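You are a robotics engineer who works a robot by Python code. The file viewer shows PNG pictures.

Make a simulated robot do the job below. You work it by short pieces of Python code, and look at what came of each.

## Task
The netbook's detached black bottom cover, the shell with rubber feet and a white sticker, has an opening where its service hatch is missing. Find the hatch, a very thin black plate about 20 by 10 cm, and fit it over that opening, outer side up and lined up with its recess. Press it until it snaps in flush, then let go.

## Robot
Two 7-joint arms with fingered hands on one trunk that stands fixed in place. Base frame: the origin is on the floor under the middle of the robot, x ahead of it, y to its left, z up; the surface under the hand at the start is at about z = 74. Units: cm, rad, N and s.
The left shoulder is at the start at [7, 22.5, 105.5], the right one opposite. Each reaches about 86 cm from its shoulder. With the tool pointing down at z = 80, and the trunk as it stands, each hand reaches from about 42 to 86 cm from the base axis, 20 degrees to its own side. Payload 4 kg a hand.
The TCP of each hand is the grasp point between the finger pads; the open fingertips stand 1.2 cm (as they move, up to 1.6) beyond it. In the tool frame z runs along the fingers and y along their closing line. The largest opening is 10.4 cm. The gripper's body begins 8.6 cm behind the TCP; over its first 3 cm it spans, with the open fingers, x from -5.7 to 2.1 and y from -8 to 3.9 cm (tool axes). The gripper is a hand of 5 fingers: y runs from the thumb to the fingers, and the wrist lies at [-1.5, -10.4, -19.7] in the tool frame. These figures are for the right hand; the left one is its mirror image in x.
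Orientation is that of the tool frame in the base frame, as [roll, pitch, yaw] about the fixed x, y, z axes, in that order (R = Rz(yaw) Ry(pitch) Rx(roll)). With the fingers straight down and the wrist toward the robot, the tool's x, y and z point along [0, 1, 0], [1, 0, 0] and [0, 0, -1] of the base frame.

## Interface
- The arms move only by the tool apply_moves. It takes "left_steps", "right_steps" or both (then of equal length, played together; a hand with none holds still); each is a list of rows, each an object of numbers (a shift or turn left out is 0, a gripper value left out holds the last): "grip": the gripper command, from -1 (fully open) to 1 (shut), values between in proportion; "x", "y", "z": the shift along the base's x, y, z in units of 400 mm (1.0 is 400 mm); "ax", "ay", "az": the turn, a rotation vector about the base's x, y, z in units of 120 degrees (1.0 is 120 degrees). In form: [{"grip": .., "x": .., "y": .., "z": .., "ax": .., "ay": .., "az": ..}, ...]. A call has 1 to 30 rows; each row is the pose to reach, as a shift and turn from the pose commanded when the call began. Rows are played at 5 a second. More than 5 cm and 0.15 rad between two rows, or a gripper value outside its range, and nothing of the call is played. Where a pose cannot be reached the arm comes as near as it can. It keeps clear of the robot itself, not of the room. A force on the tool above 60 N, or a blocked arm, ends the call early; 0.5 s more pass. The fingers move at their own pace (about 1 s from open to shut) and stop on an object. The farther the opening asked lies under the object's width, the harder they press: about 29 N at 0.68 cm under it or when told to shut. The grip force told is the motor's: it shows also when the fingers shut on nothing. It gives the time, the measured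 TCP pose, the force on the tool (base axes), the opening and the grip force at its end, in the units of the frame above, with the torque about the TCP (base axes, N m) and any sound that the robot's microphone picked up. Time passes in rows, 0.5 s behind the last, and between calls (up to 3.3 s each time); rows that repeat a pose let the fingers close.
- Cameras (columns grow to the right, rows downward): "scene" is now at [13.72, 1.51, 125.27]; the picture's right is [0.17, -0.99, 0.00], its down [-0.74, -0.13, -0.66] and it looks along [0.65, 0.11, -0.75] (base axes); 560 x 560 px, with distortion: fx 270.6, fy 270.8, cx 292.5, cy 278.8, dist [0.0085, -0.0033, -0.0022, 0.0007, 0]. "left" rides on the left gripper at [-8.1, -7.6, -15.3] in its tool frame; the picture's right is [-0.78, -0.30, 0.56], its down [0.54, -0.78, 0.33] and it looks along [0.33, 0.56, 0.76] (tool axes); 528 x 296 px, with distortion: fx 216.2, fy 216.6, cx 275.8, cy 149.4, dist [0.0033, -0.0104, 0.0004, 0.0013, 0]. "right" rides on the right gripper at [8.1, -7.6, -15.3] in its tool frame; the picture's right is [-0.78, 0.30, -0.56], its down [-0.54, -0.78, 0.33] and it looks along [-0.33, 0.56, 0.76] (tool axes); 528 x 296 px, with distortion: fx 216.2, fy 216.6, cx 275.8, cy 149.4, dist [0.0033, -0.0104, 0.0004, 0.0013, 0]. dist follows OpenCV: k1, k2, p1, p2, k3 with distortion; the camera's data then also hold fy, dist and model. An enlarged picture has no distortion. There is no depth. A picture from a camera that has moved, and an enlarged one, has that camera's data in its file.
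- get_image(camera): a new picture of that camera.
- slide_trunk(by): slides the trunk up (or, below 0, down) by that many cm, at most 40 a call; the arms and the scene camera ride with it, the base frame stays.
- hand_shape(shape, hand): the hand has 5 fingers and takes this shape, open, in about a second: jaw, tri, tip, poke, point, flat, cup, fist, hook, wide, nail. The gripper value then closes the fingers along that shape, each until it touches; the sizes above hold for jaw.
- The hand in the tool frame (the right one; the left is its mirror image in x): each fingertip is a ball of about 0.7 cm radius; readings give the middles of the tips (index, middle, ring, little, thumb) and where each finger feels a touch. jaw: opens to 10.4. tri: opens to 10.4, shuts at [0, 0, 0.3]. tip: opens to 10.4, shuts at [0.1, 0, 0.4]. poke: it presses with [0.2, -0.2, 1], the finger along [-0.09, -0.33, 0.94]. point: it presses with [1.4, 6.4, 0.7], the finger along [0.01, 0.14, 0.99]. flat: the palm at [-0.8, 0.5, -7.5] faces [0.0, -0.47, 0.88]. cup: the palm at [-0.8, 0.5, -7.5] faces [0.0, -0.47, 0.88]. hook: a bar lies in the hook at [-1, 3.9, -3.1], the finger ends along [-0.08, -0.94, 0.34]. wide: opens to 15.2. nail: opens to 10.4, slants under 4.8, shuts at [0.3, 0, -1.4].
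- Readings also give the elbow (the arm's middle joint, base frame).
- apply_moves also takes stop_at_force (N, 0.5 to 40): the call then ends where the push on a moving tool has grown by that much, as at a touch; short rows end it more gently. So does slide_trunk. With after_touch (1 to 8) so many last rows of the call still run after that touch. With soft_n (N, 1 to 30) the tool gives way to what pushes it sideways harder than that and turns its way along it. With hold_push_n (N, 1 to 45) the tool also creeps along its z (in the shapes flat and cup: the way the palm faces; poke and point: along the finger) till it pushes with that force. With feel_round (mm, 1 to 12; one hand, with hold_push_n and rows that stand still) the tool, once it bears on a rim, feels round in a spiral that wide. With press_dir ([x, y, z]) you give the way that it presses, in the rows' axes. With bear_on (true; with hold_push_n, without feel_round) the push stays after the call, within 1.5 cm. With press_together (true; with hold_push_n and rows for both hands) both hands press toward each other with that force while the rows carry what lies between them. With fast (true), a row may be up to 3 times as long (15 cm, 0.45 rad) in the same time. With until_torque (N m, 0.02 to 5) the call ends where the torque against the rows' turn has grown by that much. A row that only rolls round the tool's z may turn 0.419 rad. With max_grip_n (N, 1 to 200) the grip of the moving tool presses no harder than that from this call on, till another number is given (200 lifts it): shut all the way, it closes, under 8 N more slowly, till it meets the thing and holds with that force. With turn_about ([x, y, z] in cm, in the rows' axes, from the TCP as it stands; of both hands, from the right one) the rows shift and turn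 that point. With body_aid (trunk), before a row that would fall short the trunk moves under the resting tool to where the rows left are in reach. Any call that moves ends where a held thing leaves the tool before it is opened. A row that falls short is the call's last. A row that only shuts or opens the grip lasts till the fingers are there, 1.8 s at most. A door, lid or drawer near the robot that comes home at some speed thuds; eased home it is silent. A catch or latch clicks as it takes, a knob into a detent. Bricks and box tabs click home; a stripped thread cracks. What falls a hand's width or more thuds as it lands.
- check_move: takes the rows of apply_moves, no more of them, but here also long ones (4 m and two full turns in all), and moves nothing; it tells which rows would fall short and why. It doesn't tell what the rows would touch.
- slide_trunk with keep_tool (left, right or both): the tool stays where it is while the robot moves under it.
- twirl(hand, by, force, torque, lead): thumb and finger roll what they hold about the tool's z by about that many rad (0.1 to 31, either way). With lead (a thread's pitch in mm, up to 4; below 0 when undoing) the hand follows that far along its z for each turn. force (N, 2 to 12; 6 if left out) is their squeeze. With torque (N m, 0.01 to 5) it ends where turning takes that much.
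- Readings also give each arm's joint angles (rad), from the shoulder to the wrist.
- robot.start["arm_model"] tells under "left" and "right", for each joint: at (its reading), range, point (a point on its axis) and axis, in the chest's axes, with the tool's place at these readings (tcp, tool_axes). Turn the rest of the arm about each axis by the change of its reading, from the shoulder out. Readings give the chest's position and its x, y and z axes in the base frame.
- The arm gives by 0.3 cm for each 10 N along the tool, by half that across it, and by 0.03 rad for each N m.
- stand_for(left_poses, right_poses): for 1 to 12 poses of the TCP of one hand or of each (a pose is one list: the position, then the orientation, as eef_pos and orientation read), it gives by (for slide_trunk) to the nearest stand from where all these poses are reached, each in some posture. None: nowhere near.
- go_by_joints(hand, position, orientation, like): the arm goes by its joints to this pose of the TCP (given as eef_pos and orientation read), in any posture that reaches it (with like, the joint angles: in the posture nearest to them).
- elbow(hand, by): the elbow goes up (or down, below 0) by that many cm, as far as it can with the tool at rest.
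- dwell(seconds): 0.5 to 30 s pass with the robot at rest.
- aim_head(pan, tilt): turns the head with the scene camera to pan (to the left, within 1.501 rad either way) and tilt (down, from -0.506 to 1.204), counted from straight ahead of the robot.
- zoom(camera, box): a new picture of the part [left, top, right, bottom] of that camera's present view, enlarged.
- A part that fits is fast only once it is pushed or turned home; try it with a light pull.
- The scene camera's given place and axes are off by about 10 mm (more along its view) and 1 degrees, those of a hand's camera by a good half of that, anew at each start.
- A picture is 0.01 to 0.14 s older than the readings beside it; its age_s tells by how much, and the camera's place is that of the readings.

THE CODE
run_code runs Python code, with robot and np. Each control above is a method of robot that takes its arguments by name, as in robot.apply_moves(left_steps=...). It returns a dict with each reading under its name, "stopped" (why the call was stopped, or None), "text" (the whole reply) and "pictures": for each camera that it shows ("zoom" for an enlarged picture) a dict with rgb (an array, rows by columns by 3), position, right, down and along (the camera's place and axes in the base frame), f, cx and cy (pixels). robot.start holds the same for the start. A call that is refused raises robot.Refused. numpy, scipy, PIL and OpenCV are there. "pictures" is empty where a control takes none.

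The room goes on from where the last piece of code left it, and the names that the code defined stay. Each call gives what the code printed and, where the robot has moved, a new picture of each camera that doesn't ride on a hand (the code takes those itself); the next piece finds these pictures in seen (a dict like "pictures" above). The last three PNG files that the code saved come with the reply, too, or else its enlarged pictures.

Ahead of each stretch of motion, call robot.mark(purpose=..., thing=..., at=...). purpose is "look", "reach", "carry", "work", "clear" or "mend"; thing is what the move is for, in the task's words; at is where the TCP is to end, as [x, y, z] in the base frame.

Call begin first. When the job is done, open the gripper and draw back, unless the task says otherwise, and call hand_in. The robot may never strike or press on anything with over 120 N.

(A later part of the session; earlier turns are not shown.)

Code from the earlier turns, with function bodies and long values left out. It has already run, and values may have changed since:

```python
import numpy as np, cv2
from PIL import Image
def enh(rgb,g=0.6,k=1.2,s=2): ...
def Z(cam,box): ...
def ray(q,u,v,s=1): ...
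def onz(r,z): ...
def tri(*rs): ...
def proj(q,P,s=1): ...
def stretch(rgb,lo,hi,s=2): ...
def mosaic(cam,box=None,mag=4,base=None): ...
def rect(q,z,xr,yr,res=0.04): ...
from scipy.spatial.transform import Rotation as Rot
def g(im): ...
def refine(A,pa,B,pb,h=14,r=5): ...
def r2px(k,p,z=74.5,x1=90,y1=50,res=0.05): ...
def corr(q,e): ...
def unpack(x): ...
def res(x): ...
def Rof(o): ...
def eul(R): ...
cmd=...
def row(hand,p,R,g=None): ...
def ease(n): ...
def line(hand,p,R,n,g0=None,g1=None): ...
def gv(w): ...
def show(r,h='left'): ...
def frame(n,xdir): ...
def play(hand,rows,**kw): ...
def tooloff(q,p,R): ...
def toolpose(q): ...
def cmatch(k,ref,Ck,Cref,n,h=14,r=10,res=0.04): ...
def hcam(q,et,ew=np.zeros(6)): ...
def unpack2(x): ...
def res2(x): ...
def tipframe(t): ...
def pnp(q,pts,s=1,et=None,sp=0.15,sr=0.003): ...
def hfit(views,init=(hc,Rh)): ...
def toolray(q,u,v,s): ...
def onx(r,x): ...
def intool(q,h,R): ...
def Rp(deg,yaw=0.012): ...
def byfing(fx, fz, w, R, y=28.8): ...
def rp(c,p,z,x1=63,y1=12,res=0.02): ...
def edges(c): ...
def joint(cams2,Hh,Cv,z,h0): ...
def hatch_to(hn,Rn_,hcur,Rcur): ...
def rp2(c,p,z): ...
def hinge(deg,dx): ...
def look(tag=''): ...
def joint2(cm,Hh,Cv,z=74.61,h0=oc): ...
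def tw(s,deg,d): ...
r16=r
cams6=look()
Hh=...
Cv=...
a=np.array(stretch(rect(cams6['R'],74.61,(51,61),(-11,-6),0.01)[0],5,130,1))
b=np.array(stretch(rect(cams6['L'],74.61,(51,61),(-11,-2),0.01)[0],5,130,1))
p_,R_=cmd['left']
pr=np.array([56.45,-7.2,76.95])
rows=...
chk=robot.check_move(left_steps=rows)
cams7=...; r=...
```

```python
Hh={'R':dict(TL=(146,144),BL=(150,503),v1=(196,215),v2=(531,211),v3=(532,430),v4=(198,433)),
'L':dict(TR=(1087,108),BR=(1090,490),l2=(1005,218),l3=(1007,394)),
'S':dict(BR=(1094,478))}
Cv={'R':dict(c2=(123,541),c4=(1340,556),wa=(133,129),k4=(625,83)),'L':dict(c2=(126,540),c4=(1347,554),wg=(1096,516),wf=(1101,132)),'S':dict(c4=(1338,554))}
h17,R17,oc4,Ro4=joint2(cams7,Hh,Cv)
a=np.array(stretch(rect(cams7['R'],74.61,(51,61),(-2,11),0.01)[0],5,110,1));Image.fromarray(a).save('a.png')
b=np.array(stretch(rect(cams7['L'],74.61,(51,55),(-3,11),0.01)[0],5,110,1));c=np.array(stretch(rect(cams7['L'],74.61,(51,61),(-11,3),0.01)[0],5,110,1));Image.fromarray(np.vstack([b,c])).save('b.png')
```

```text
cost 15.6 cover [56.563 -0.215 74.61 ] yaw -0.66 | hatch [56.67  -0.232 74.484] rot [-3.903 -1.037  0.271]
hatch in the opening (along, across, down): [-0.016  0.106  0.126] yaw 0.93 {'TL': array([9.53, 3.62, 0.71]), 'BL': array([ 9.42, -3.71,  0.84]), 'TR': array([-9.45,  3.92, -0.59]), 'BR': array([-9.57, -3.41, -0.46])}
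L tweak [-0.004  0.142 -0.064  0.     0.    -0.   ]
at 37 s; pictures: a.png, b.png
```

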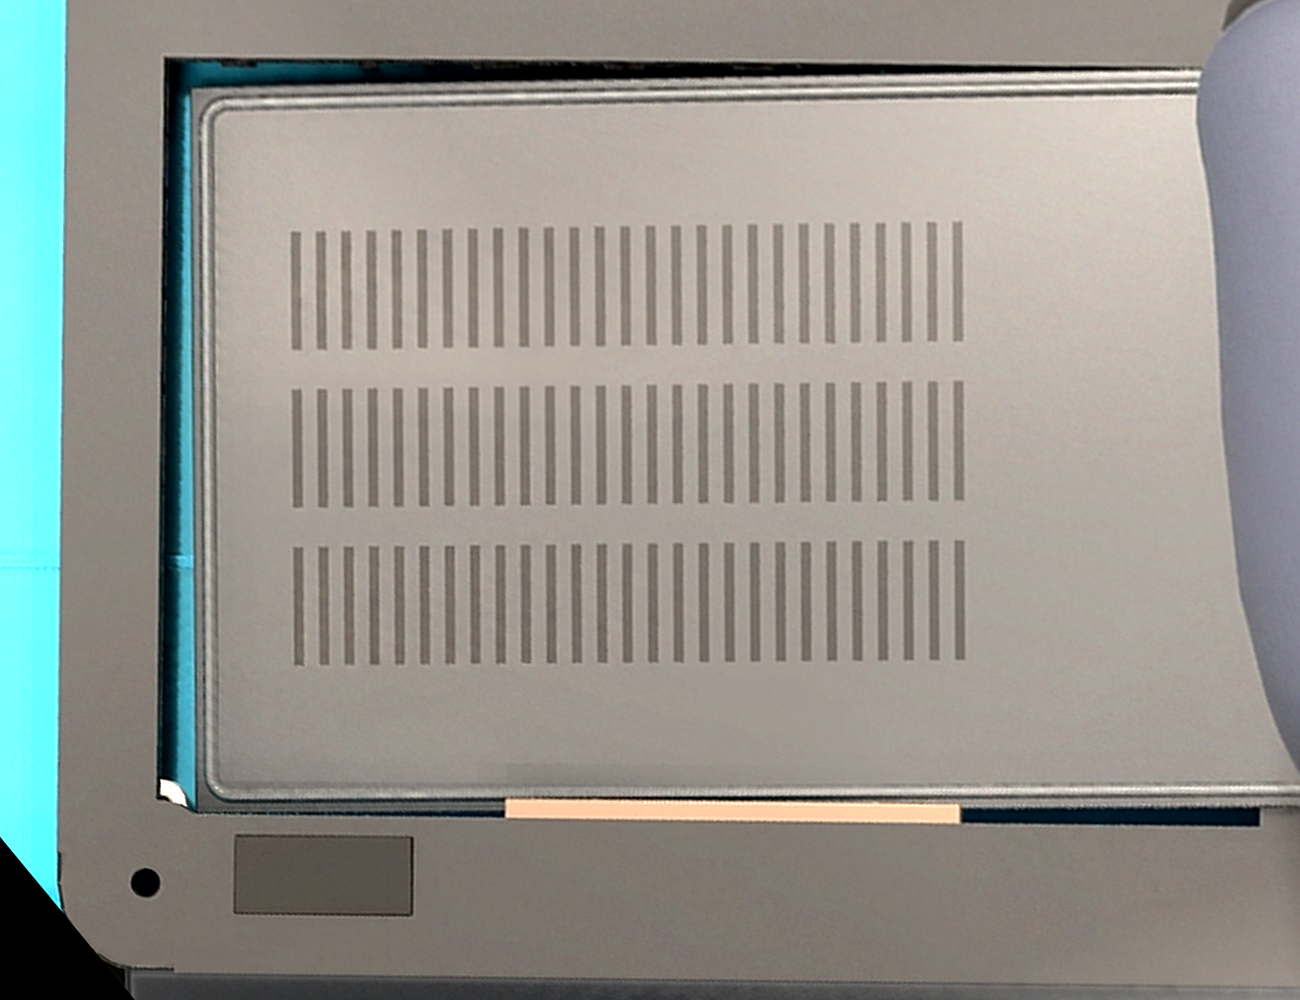

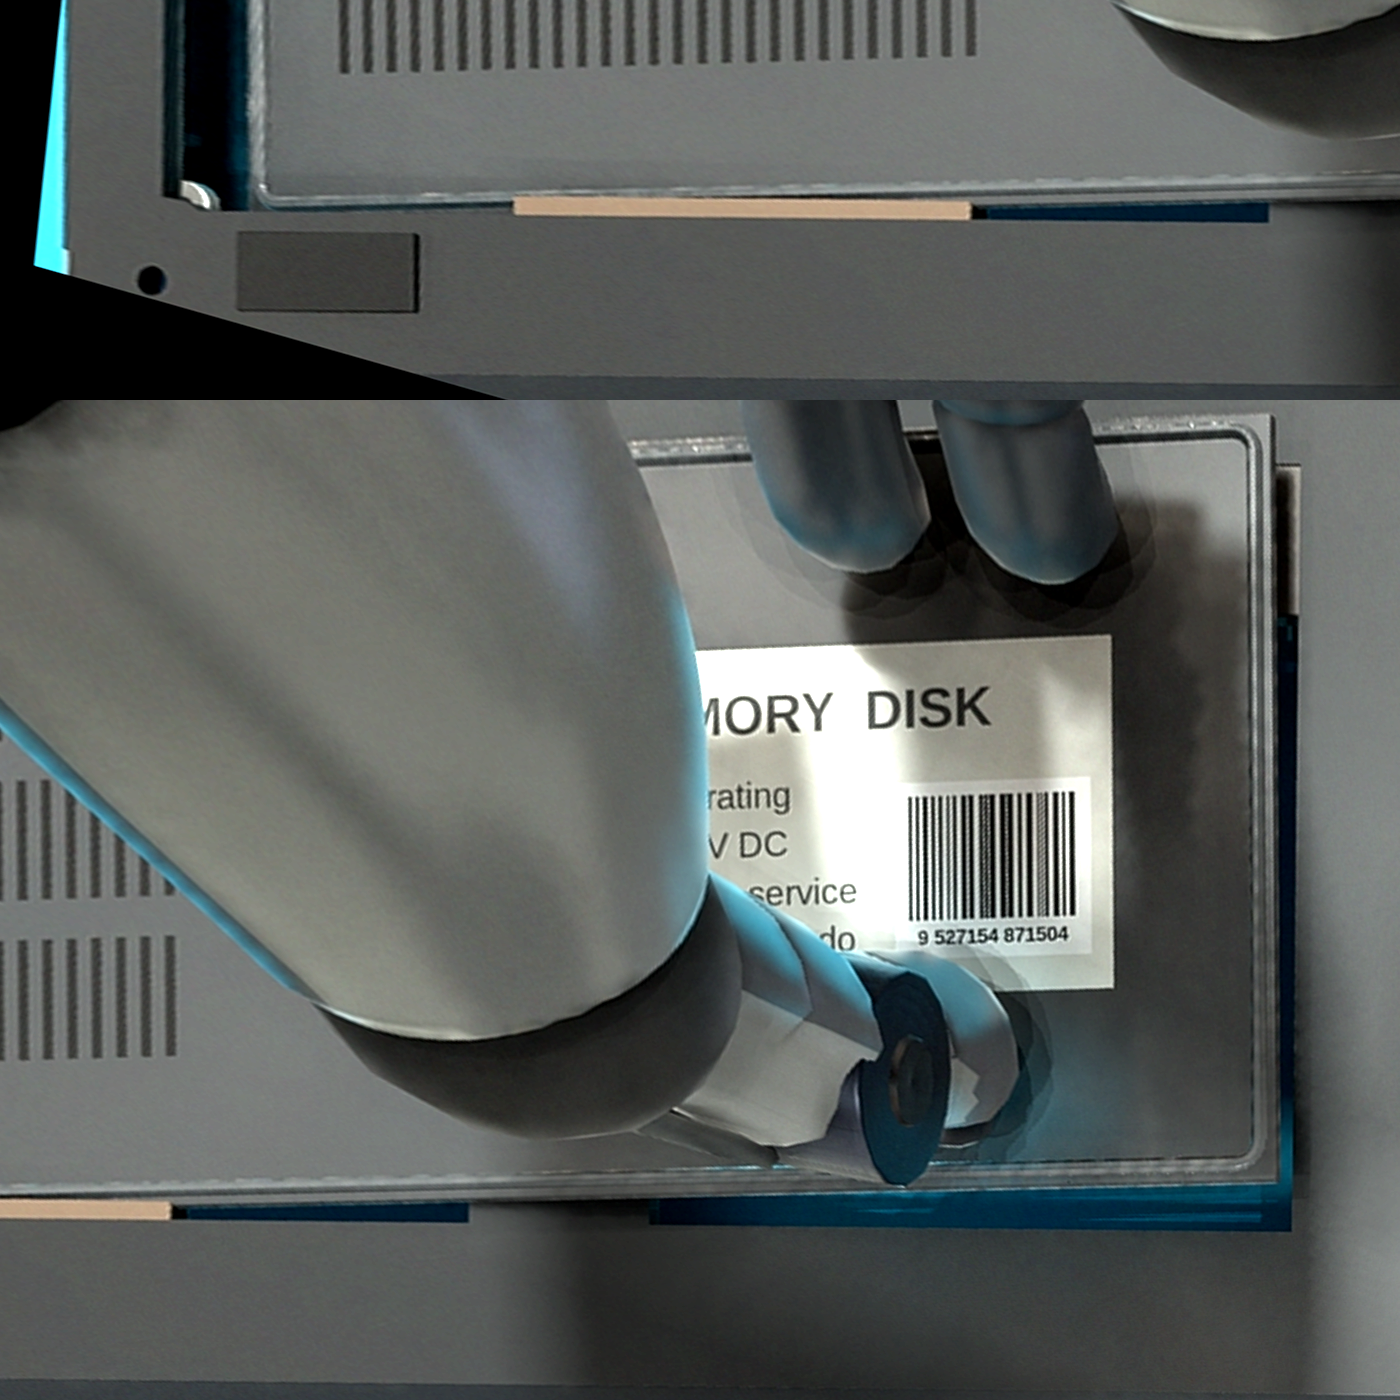

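```python
p_,R_=cmd['left']
Rq=frame([-0.012,0,1],[0,1,0])
pq=np.array([56.5,-2.7,76.55]);rv=Rot.from_matrix(Rq@R_.T).as_rotvec()
rows=[row('left',p_+(pq-p_)*np.array([s,s,sz])+[0,0,dz],Rot.from_rotvec(rv*s).as_matrix()@R_) for s,sz,dz in ((0.1,0,0.2),(0.4,0,0.25),(0.75,0.2,0.15),(0.97,0.6,0),(1,1,0))]
robot.mark(purpose='mend',thing='service hatch',at=[float(v) for v in pq])
r=play('left',rows);print(r.get('heard'),r['left_eef_pos'],r['left_ft_force'])
p_,R_=cmd['left']
robot.mark(purpose='work',thing='service hatch',at=[float(v) for v in pq-[0,0,0.3]])
r=play('left',[row('left',p_,R_)]*6,hold_push_n=2);show(r);r18=r;print(r.get('heard'))
cams8=look()
```

```text
None [56.5, -2.77, 76.5] [0.6, 0.0, 0.1]
t 39.3 stopped None
  left_eef_pos [56.41, -2.71, 76.25]
  left_orientation [3.129, -0.003, 1.566]
  left_ft_force [0.5, -0.9, 2.0]
  left_mean force [-0.05, -0.13, 1.25]
  left_moment [-0.03, 0.12, 0.0]
  left_finger_gap 3.73
  left_finger_force 0.1
  left_shape tri
  left_fingertips [[-0.94, 2.41, 0.32], [0.93, 2.55, 0.37], [2.54, -0.72, -5.57], [3.64, -0.79, -6.15], [0.02, -2.64, 0.31]]
  left_touch [None, None, None, None, [-0.34, -2.92, 1.24]]
  left_joint angles [0.826, 0.093, -0.949, 1.646, 0.19, -1.667, 0.955]
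  left_elbow [31.93, 24.15, 83.91]
  left joints allow a turn about the tool's z of [2.618, -0.698]
  chest position [-0.01, -0.09, 105.54]
None
at 39 s; pictures: scene, a.png, b.png, c.png
```

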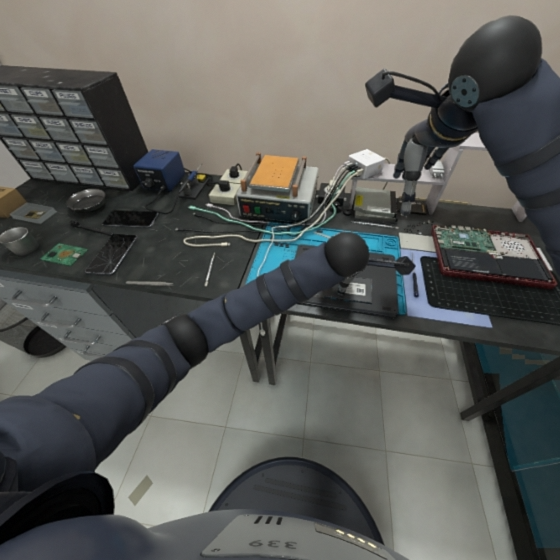

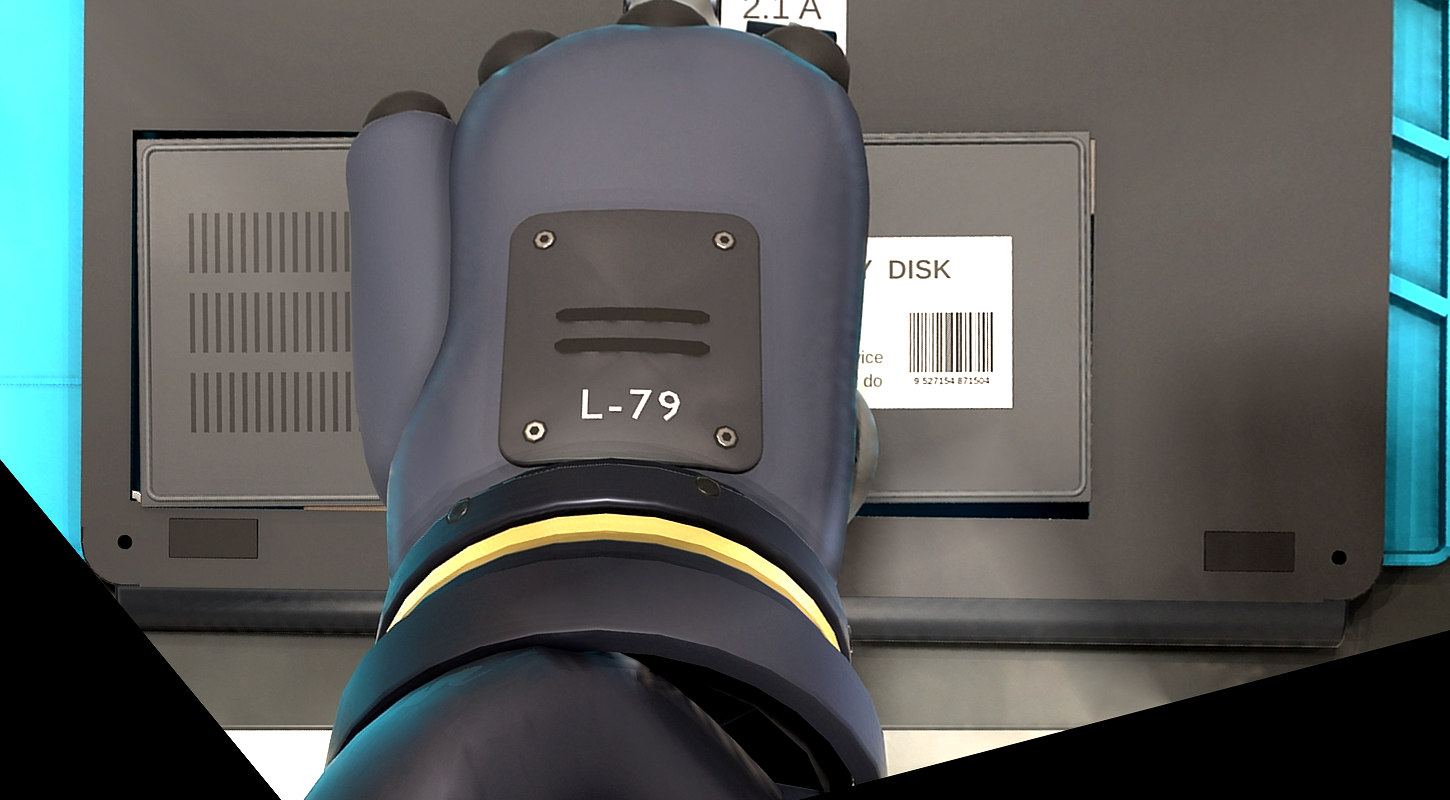

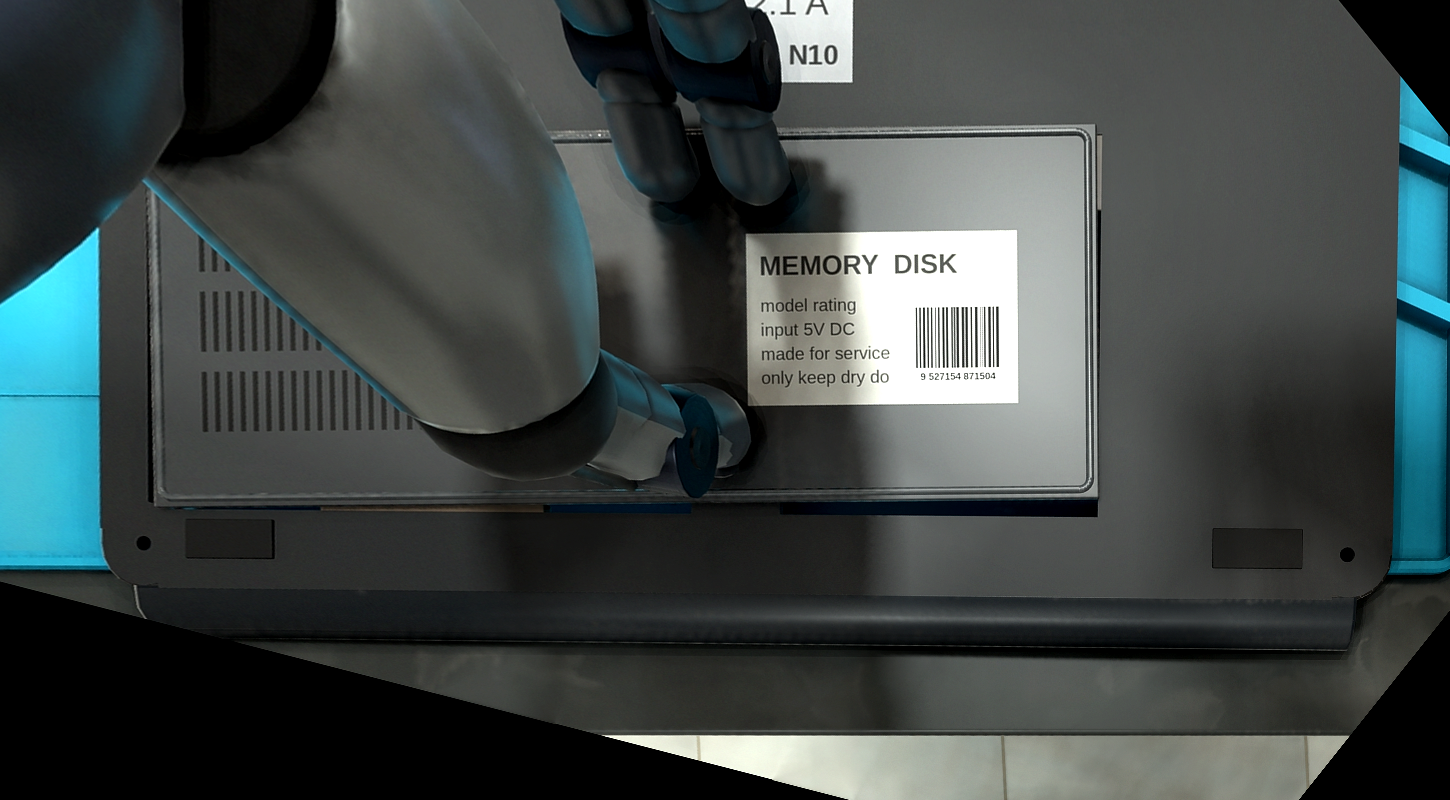

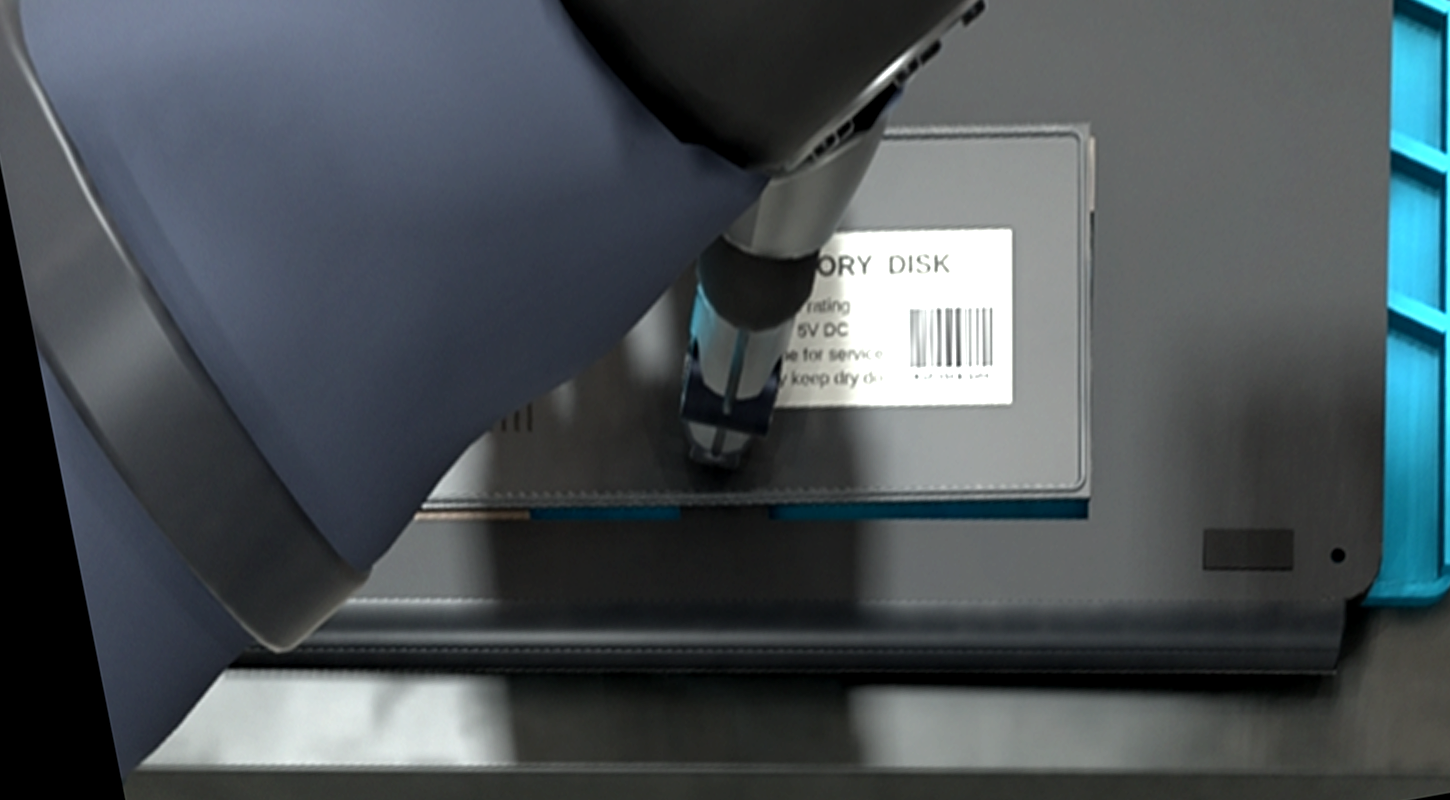

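```python
Hh={'R':dict(TL=(137,139),BL=(141,506),TR=(1089,131),BR=(1091,502),l2=(1011,236),l3=(1013,408)),
'L':dict(TR=(1096,124),BR=(1098,498),BL=(154,506),l1=(746,234),l2=(1017,230),l3=(1018,403),l4=(748,405)),
'S':dict(TR=(1089,123),BR=(1090,498),l2=(1012,229),l3=(1012,404))}
Cv={'R':dict(c2=(124,542),c4=(1339,557),wg=(1089,519),wa=(133,130)),'L':dict(c2=(143,543),c4=(1347,554),k3=(852,82),wg=(1097,517)),'S':dict(c4=(1337,555),wg=(1087,518))}
h18,R18,oc5,Ro5=joint2(cams8,Hh,Cv)
p_,R_=cmd['left']
def tw2(s,pit,deg,d): return row('left',p_+np.array(d)*s,Rot.from_rotvec([0,0,np.radians(deg)*s]).as_matrix()@Rot.from_rotvec([0,np.radians(pit),0]).as_matrix()@R_)
rows=[tw2(s,pit,-1.35,[-0.13,0.0,0]) for s,pit in ((0,0.3),(0,0.55),(0,0.55),(0.2,0.55),(0.5,0.55),(0.8,0.55),(1,0.55),(1,0.55))]
robot.mark(purpose='work',thing='service hatch',at=[float(v) for v in p_+[-0.13,0,0]])
r=play('left',rows,hold_push_n=2);show(r);r19=r;print(r.get('heard'))
cams9=look()
```

```text
cost 18.9 cover [56.535 -0.197 74.61 ] yaw -0.66 | hatch [56.611 -0.261 74.694] rot [-0.266 -0.953  0.231]
hatch in the opening (along, across, down): [-0.063  0.077 -0.084] yaw 0.89 {'TL': array([ 9.5 ,  3.59, -0.1 ]), 'BL': array([ 9.4 , -3.73,  0.02]), 'TR': array([-9.52,  3.89, -0.19]), 'BR': array([-9.63, -3.44, -0.07])}
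L tweak [ 0.001  0.033  0.039  0.007  0.003 -0.   ]
t 41.1 stopped None
  left_eef_pos [56.38, -2.72, 76.4]
  left_orientation [3.137, -0.003, 1.545]
  left_ft_force [0.9, 0.5, 3.0]
  left_moment [-0.07, -0.07, 0.02]
  left_finger_gap 3.61
  left_finger_force 0.0
  left_shape tri
  left_fingertips [[-0.77, 2.46, 0.36], [0.92, 2.59, 0.45], [2.54, -0.72, -5.57], [3.64, -0.79, -6.15], [0.02, -2.64, 0.31]]
  left_touch [[-1.34, 2.61, 1.23], None, None, None, None]
  left_joint angles [0.827, 0.098, -0.946, 1.649, 0.206, -1.663, 0.934]
  left_elbow [31.78, 24.01, 83.75]
  left joints allow a turn about the tool's z of [2.618, -0.698]
  chest position [-0.01, -0.09, 105.54]
None
at 41 s; pictures: scene, a.png, b.png, c.png
```

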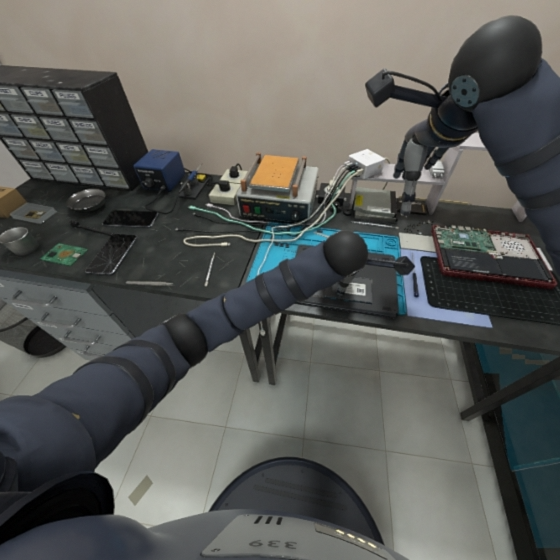

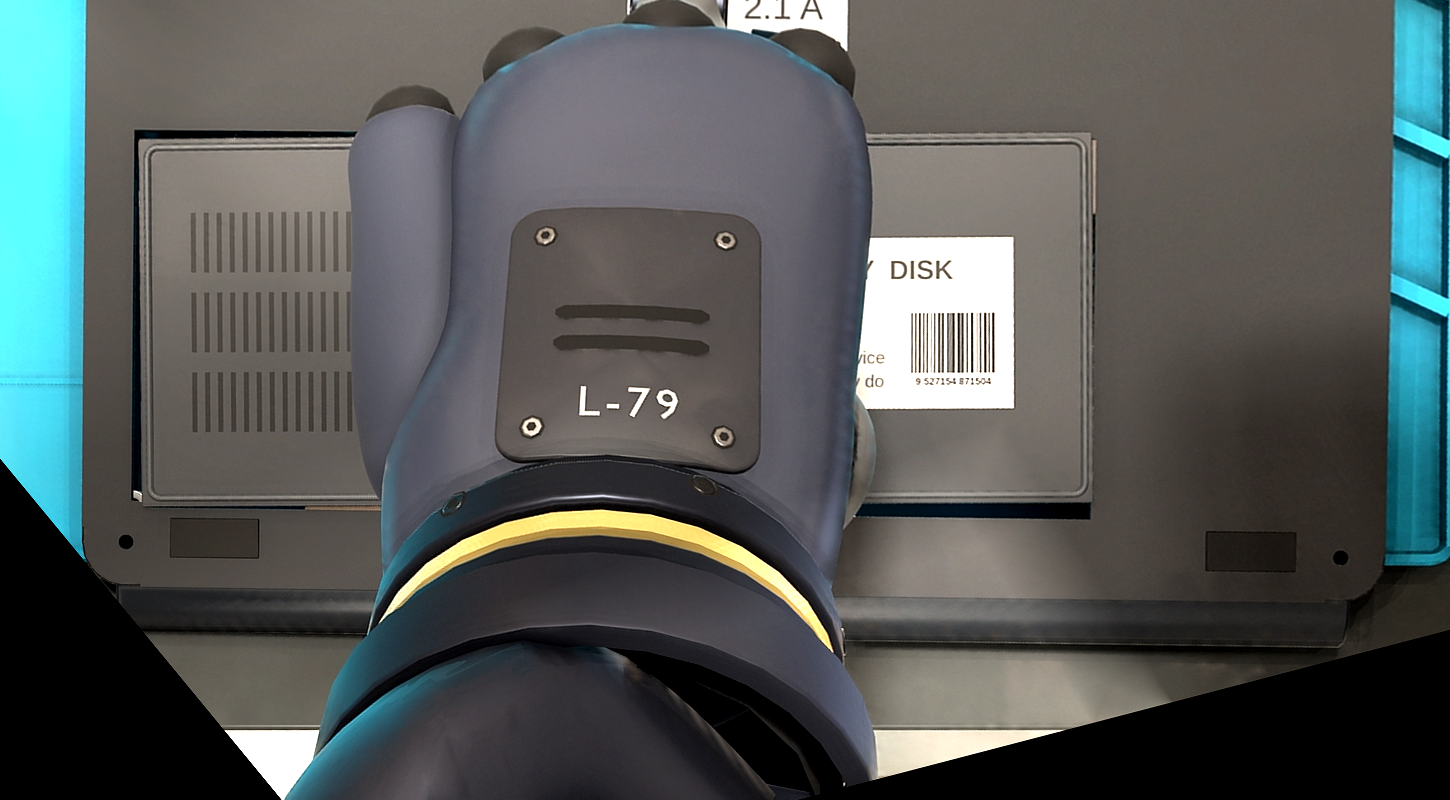

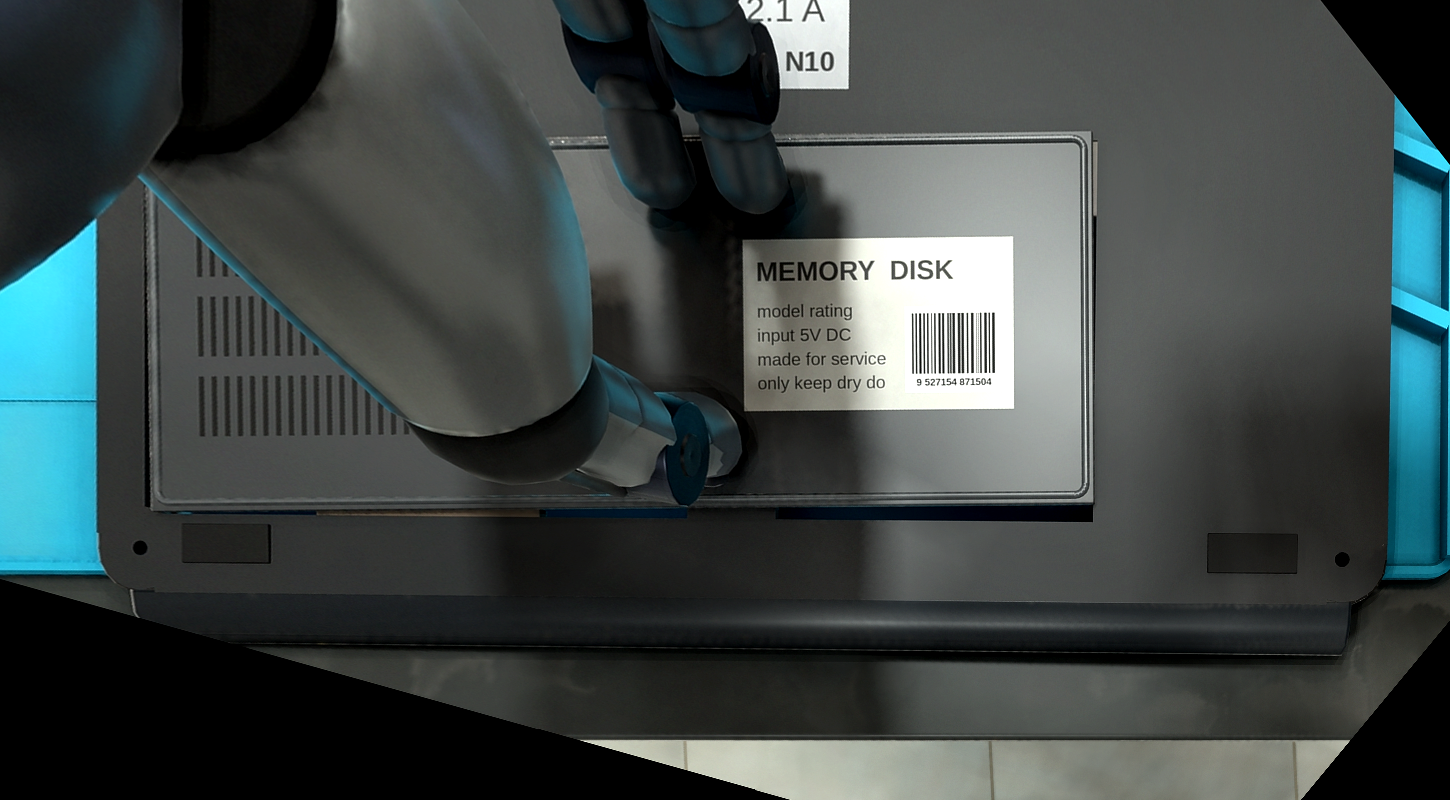

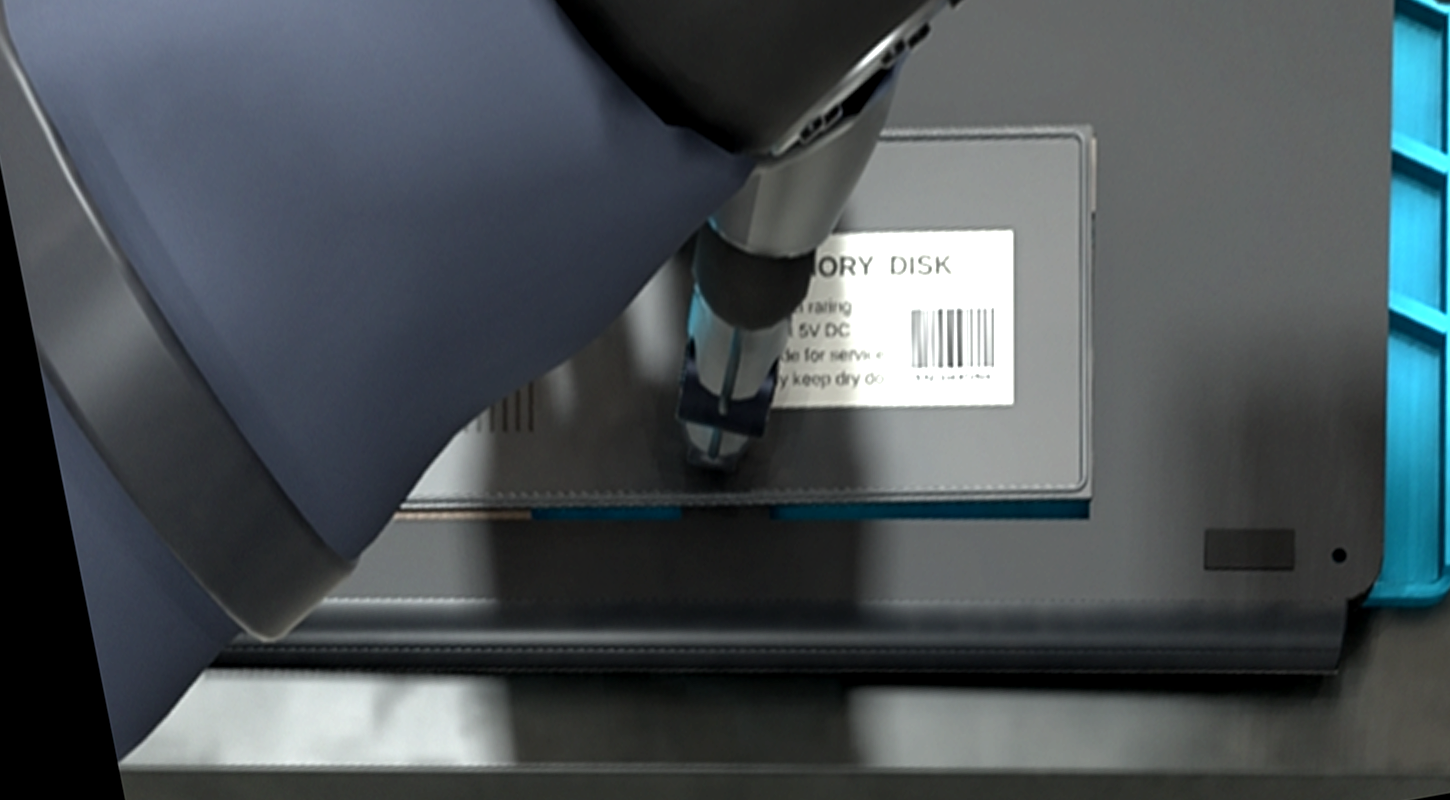

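```python
p_,R_=cmd['left']
Rq=Rot.from_rotvec([0,np.radians(-0.25),0]).as_matrix()@R_
robot.mark(purpose='work',thing='service hatch',at=[float(v) for v in p_-[0,0,0.2]])
r=play('left',[row('left',p_,Rq)]*7,hold_push_n=8);show(r);r20=r;print(r.get('heard'))
cams10=look()
```

```text
t 43.0 stopped None
  left_eef_pos [56.41, -2.89, 76.45]
  left_orientation [3.128, 0.003, 1.546]
  left_ft_force [1.8, 0.2, 8.6]
  left_mean force [0.82, 0.39, 7.25]
  left_moment [-0.06, -0.14, -0.01]
  left_finger_gap 3.5
  left_finger_force 0.0
  left_shape tri
  left_fingertips [[-0.75, 2.41, 0.38], [0.85, 2.53, 0.35], [2.54, -0.71, -5.74], [3.53, -0.78, -6.3], [-0.03, -2.46, 0.35]]
  left_touch [[-1.32, 2.5, 1.19], None, None, None, [-0.4, -2.95, 1.16]]
  left_joint angles [0.822, 0.099, -0.946, 1.653, 0.199, -1.653, 0.937]
  left_elbow [31.82, 24.0, 83.8]
  left joints allow a turn about the tool's z of [2.618, -0.698]
  chest position [-0.1, 0.0, 105.55]
None
at 43 s; pictures: scene, a.png, b.png, c.png
```

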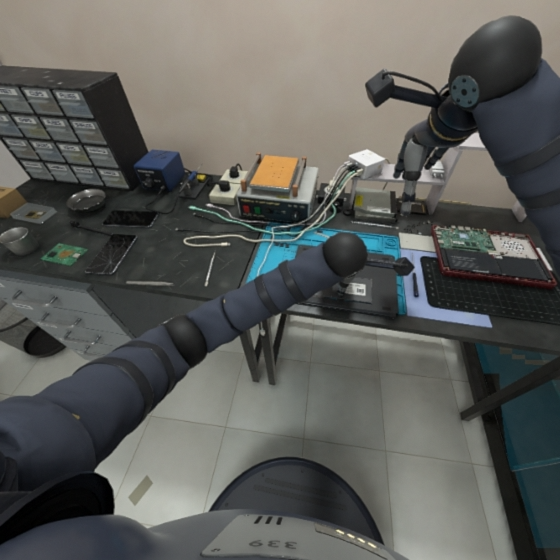

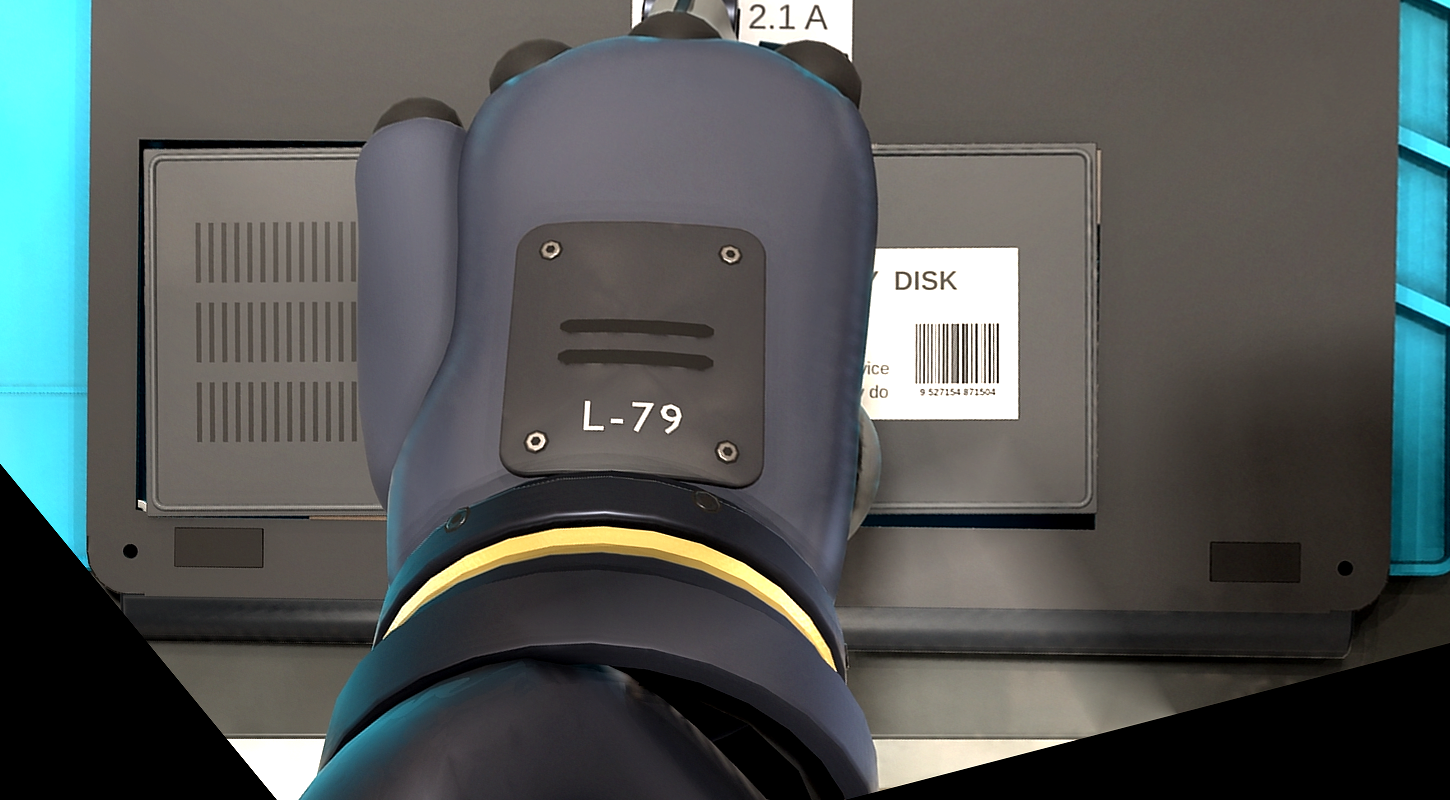

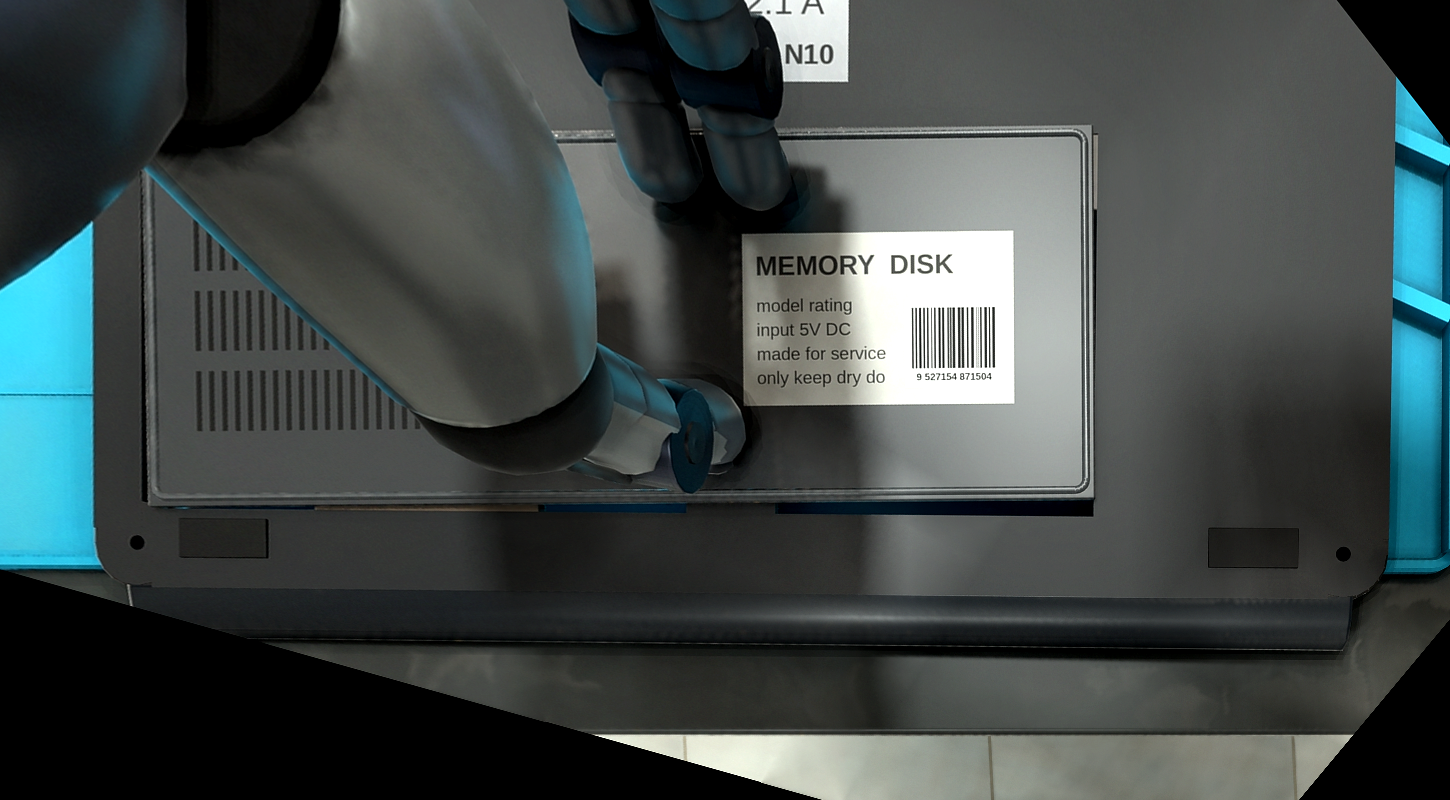

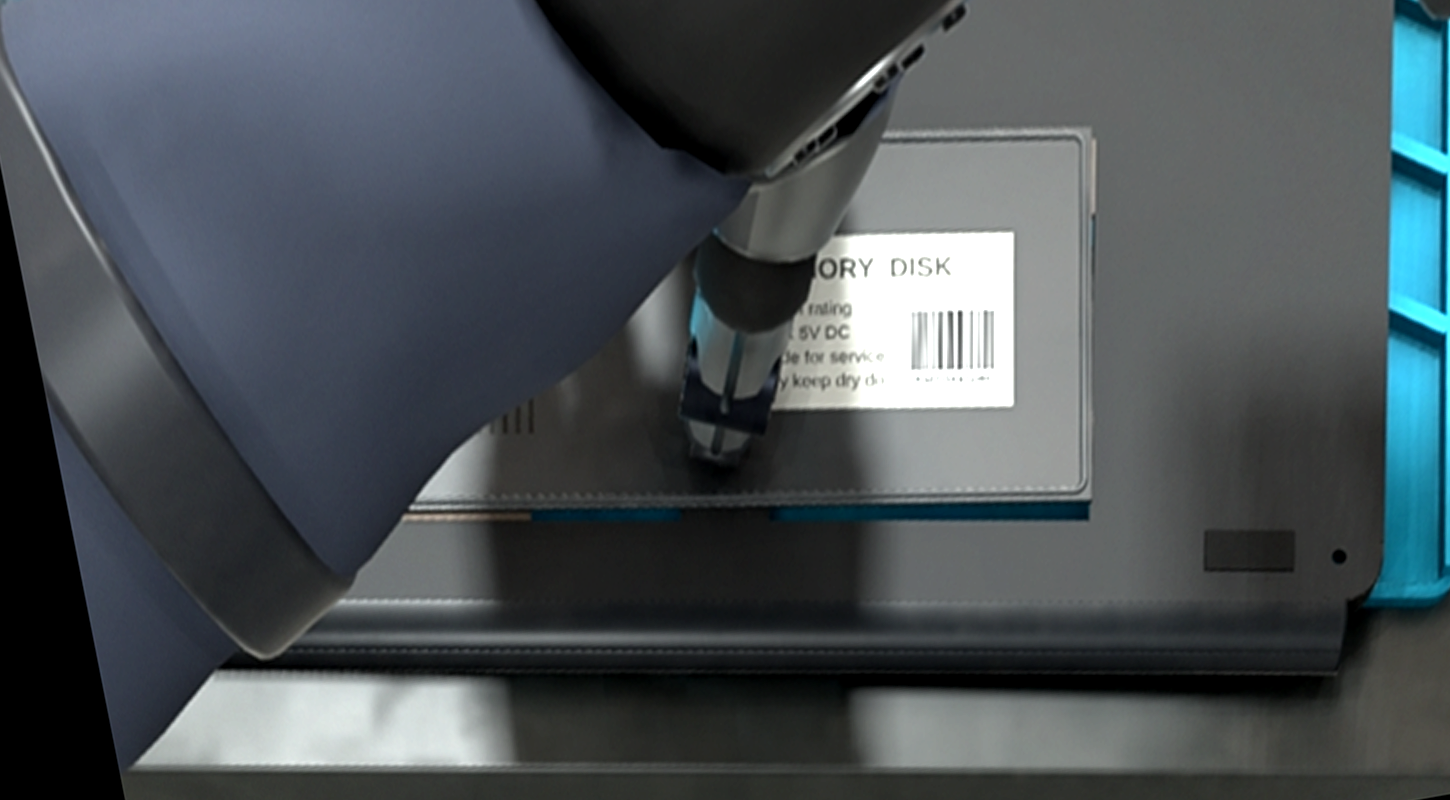

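```python
for n in ('r11','r12','r13','r15','r16','r17','r18','r19','r20'): print(n,globals()[n].get('heard'))
ims=[]
for box in ([345,160,400,191],[370,140,425,171],[318,88,373,119],[195,240,250,271],[300,195,355,226],[275,125,330,156]):
    q=robot.zoom(camera='left',box=box)['pictures']['zoom'];ims.append(q['rgb'])
im=np.vstack([np.hstack(ims[0:2]),np.hstack(ims[2:4]),np.hstack(ims[4:6])]);stretch(im,0,120,1.4).save('a.png')
enh(robot.get_image(camera='left')['pictures']['left']['rgb'],s=3).save('b.png')
q=robot.zoom(camera='scene',box=[335,272,381,318])['pictures']['zoom'];stretch(q['rgb'],0,120,2).save('c.png')
```

```text
r11 None
r12 None
r13 None
r15 None
r16 snap
r17 pop
r18 None
r19 None
r20 None
at 43 s; pictures: a.png, b.png, c.png
```

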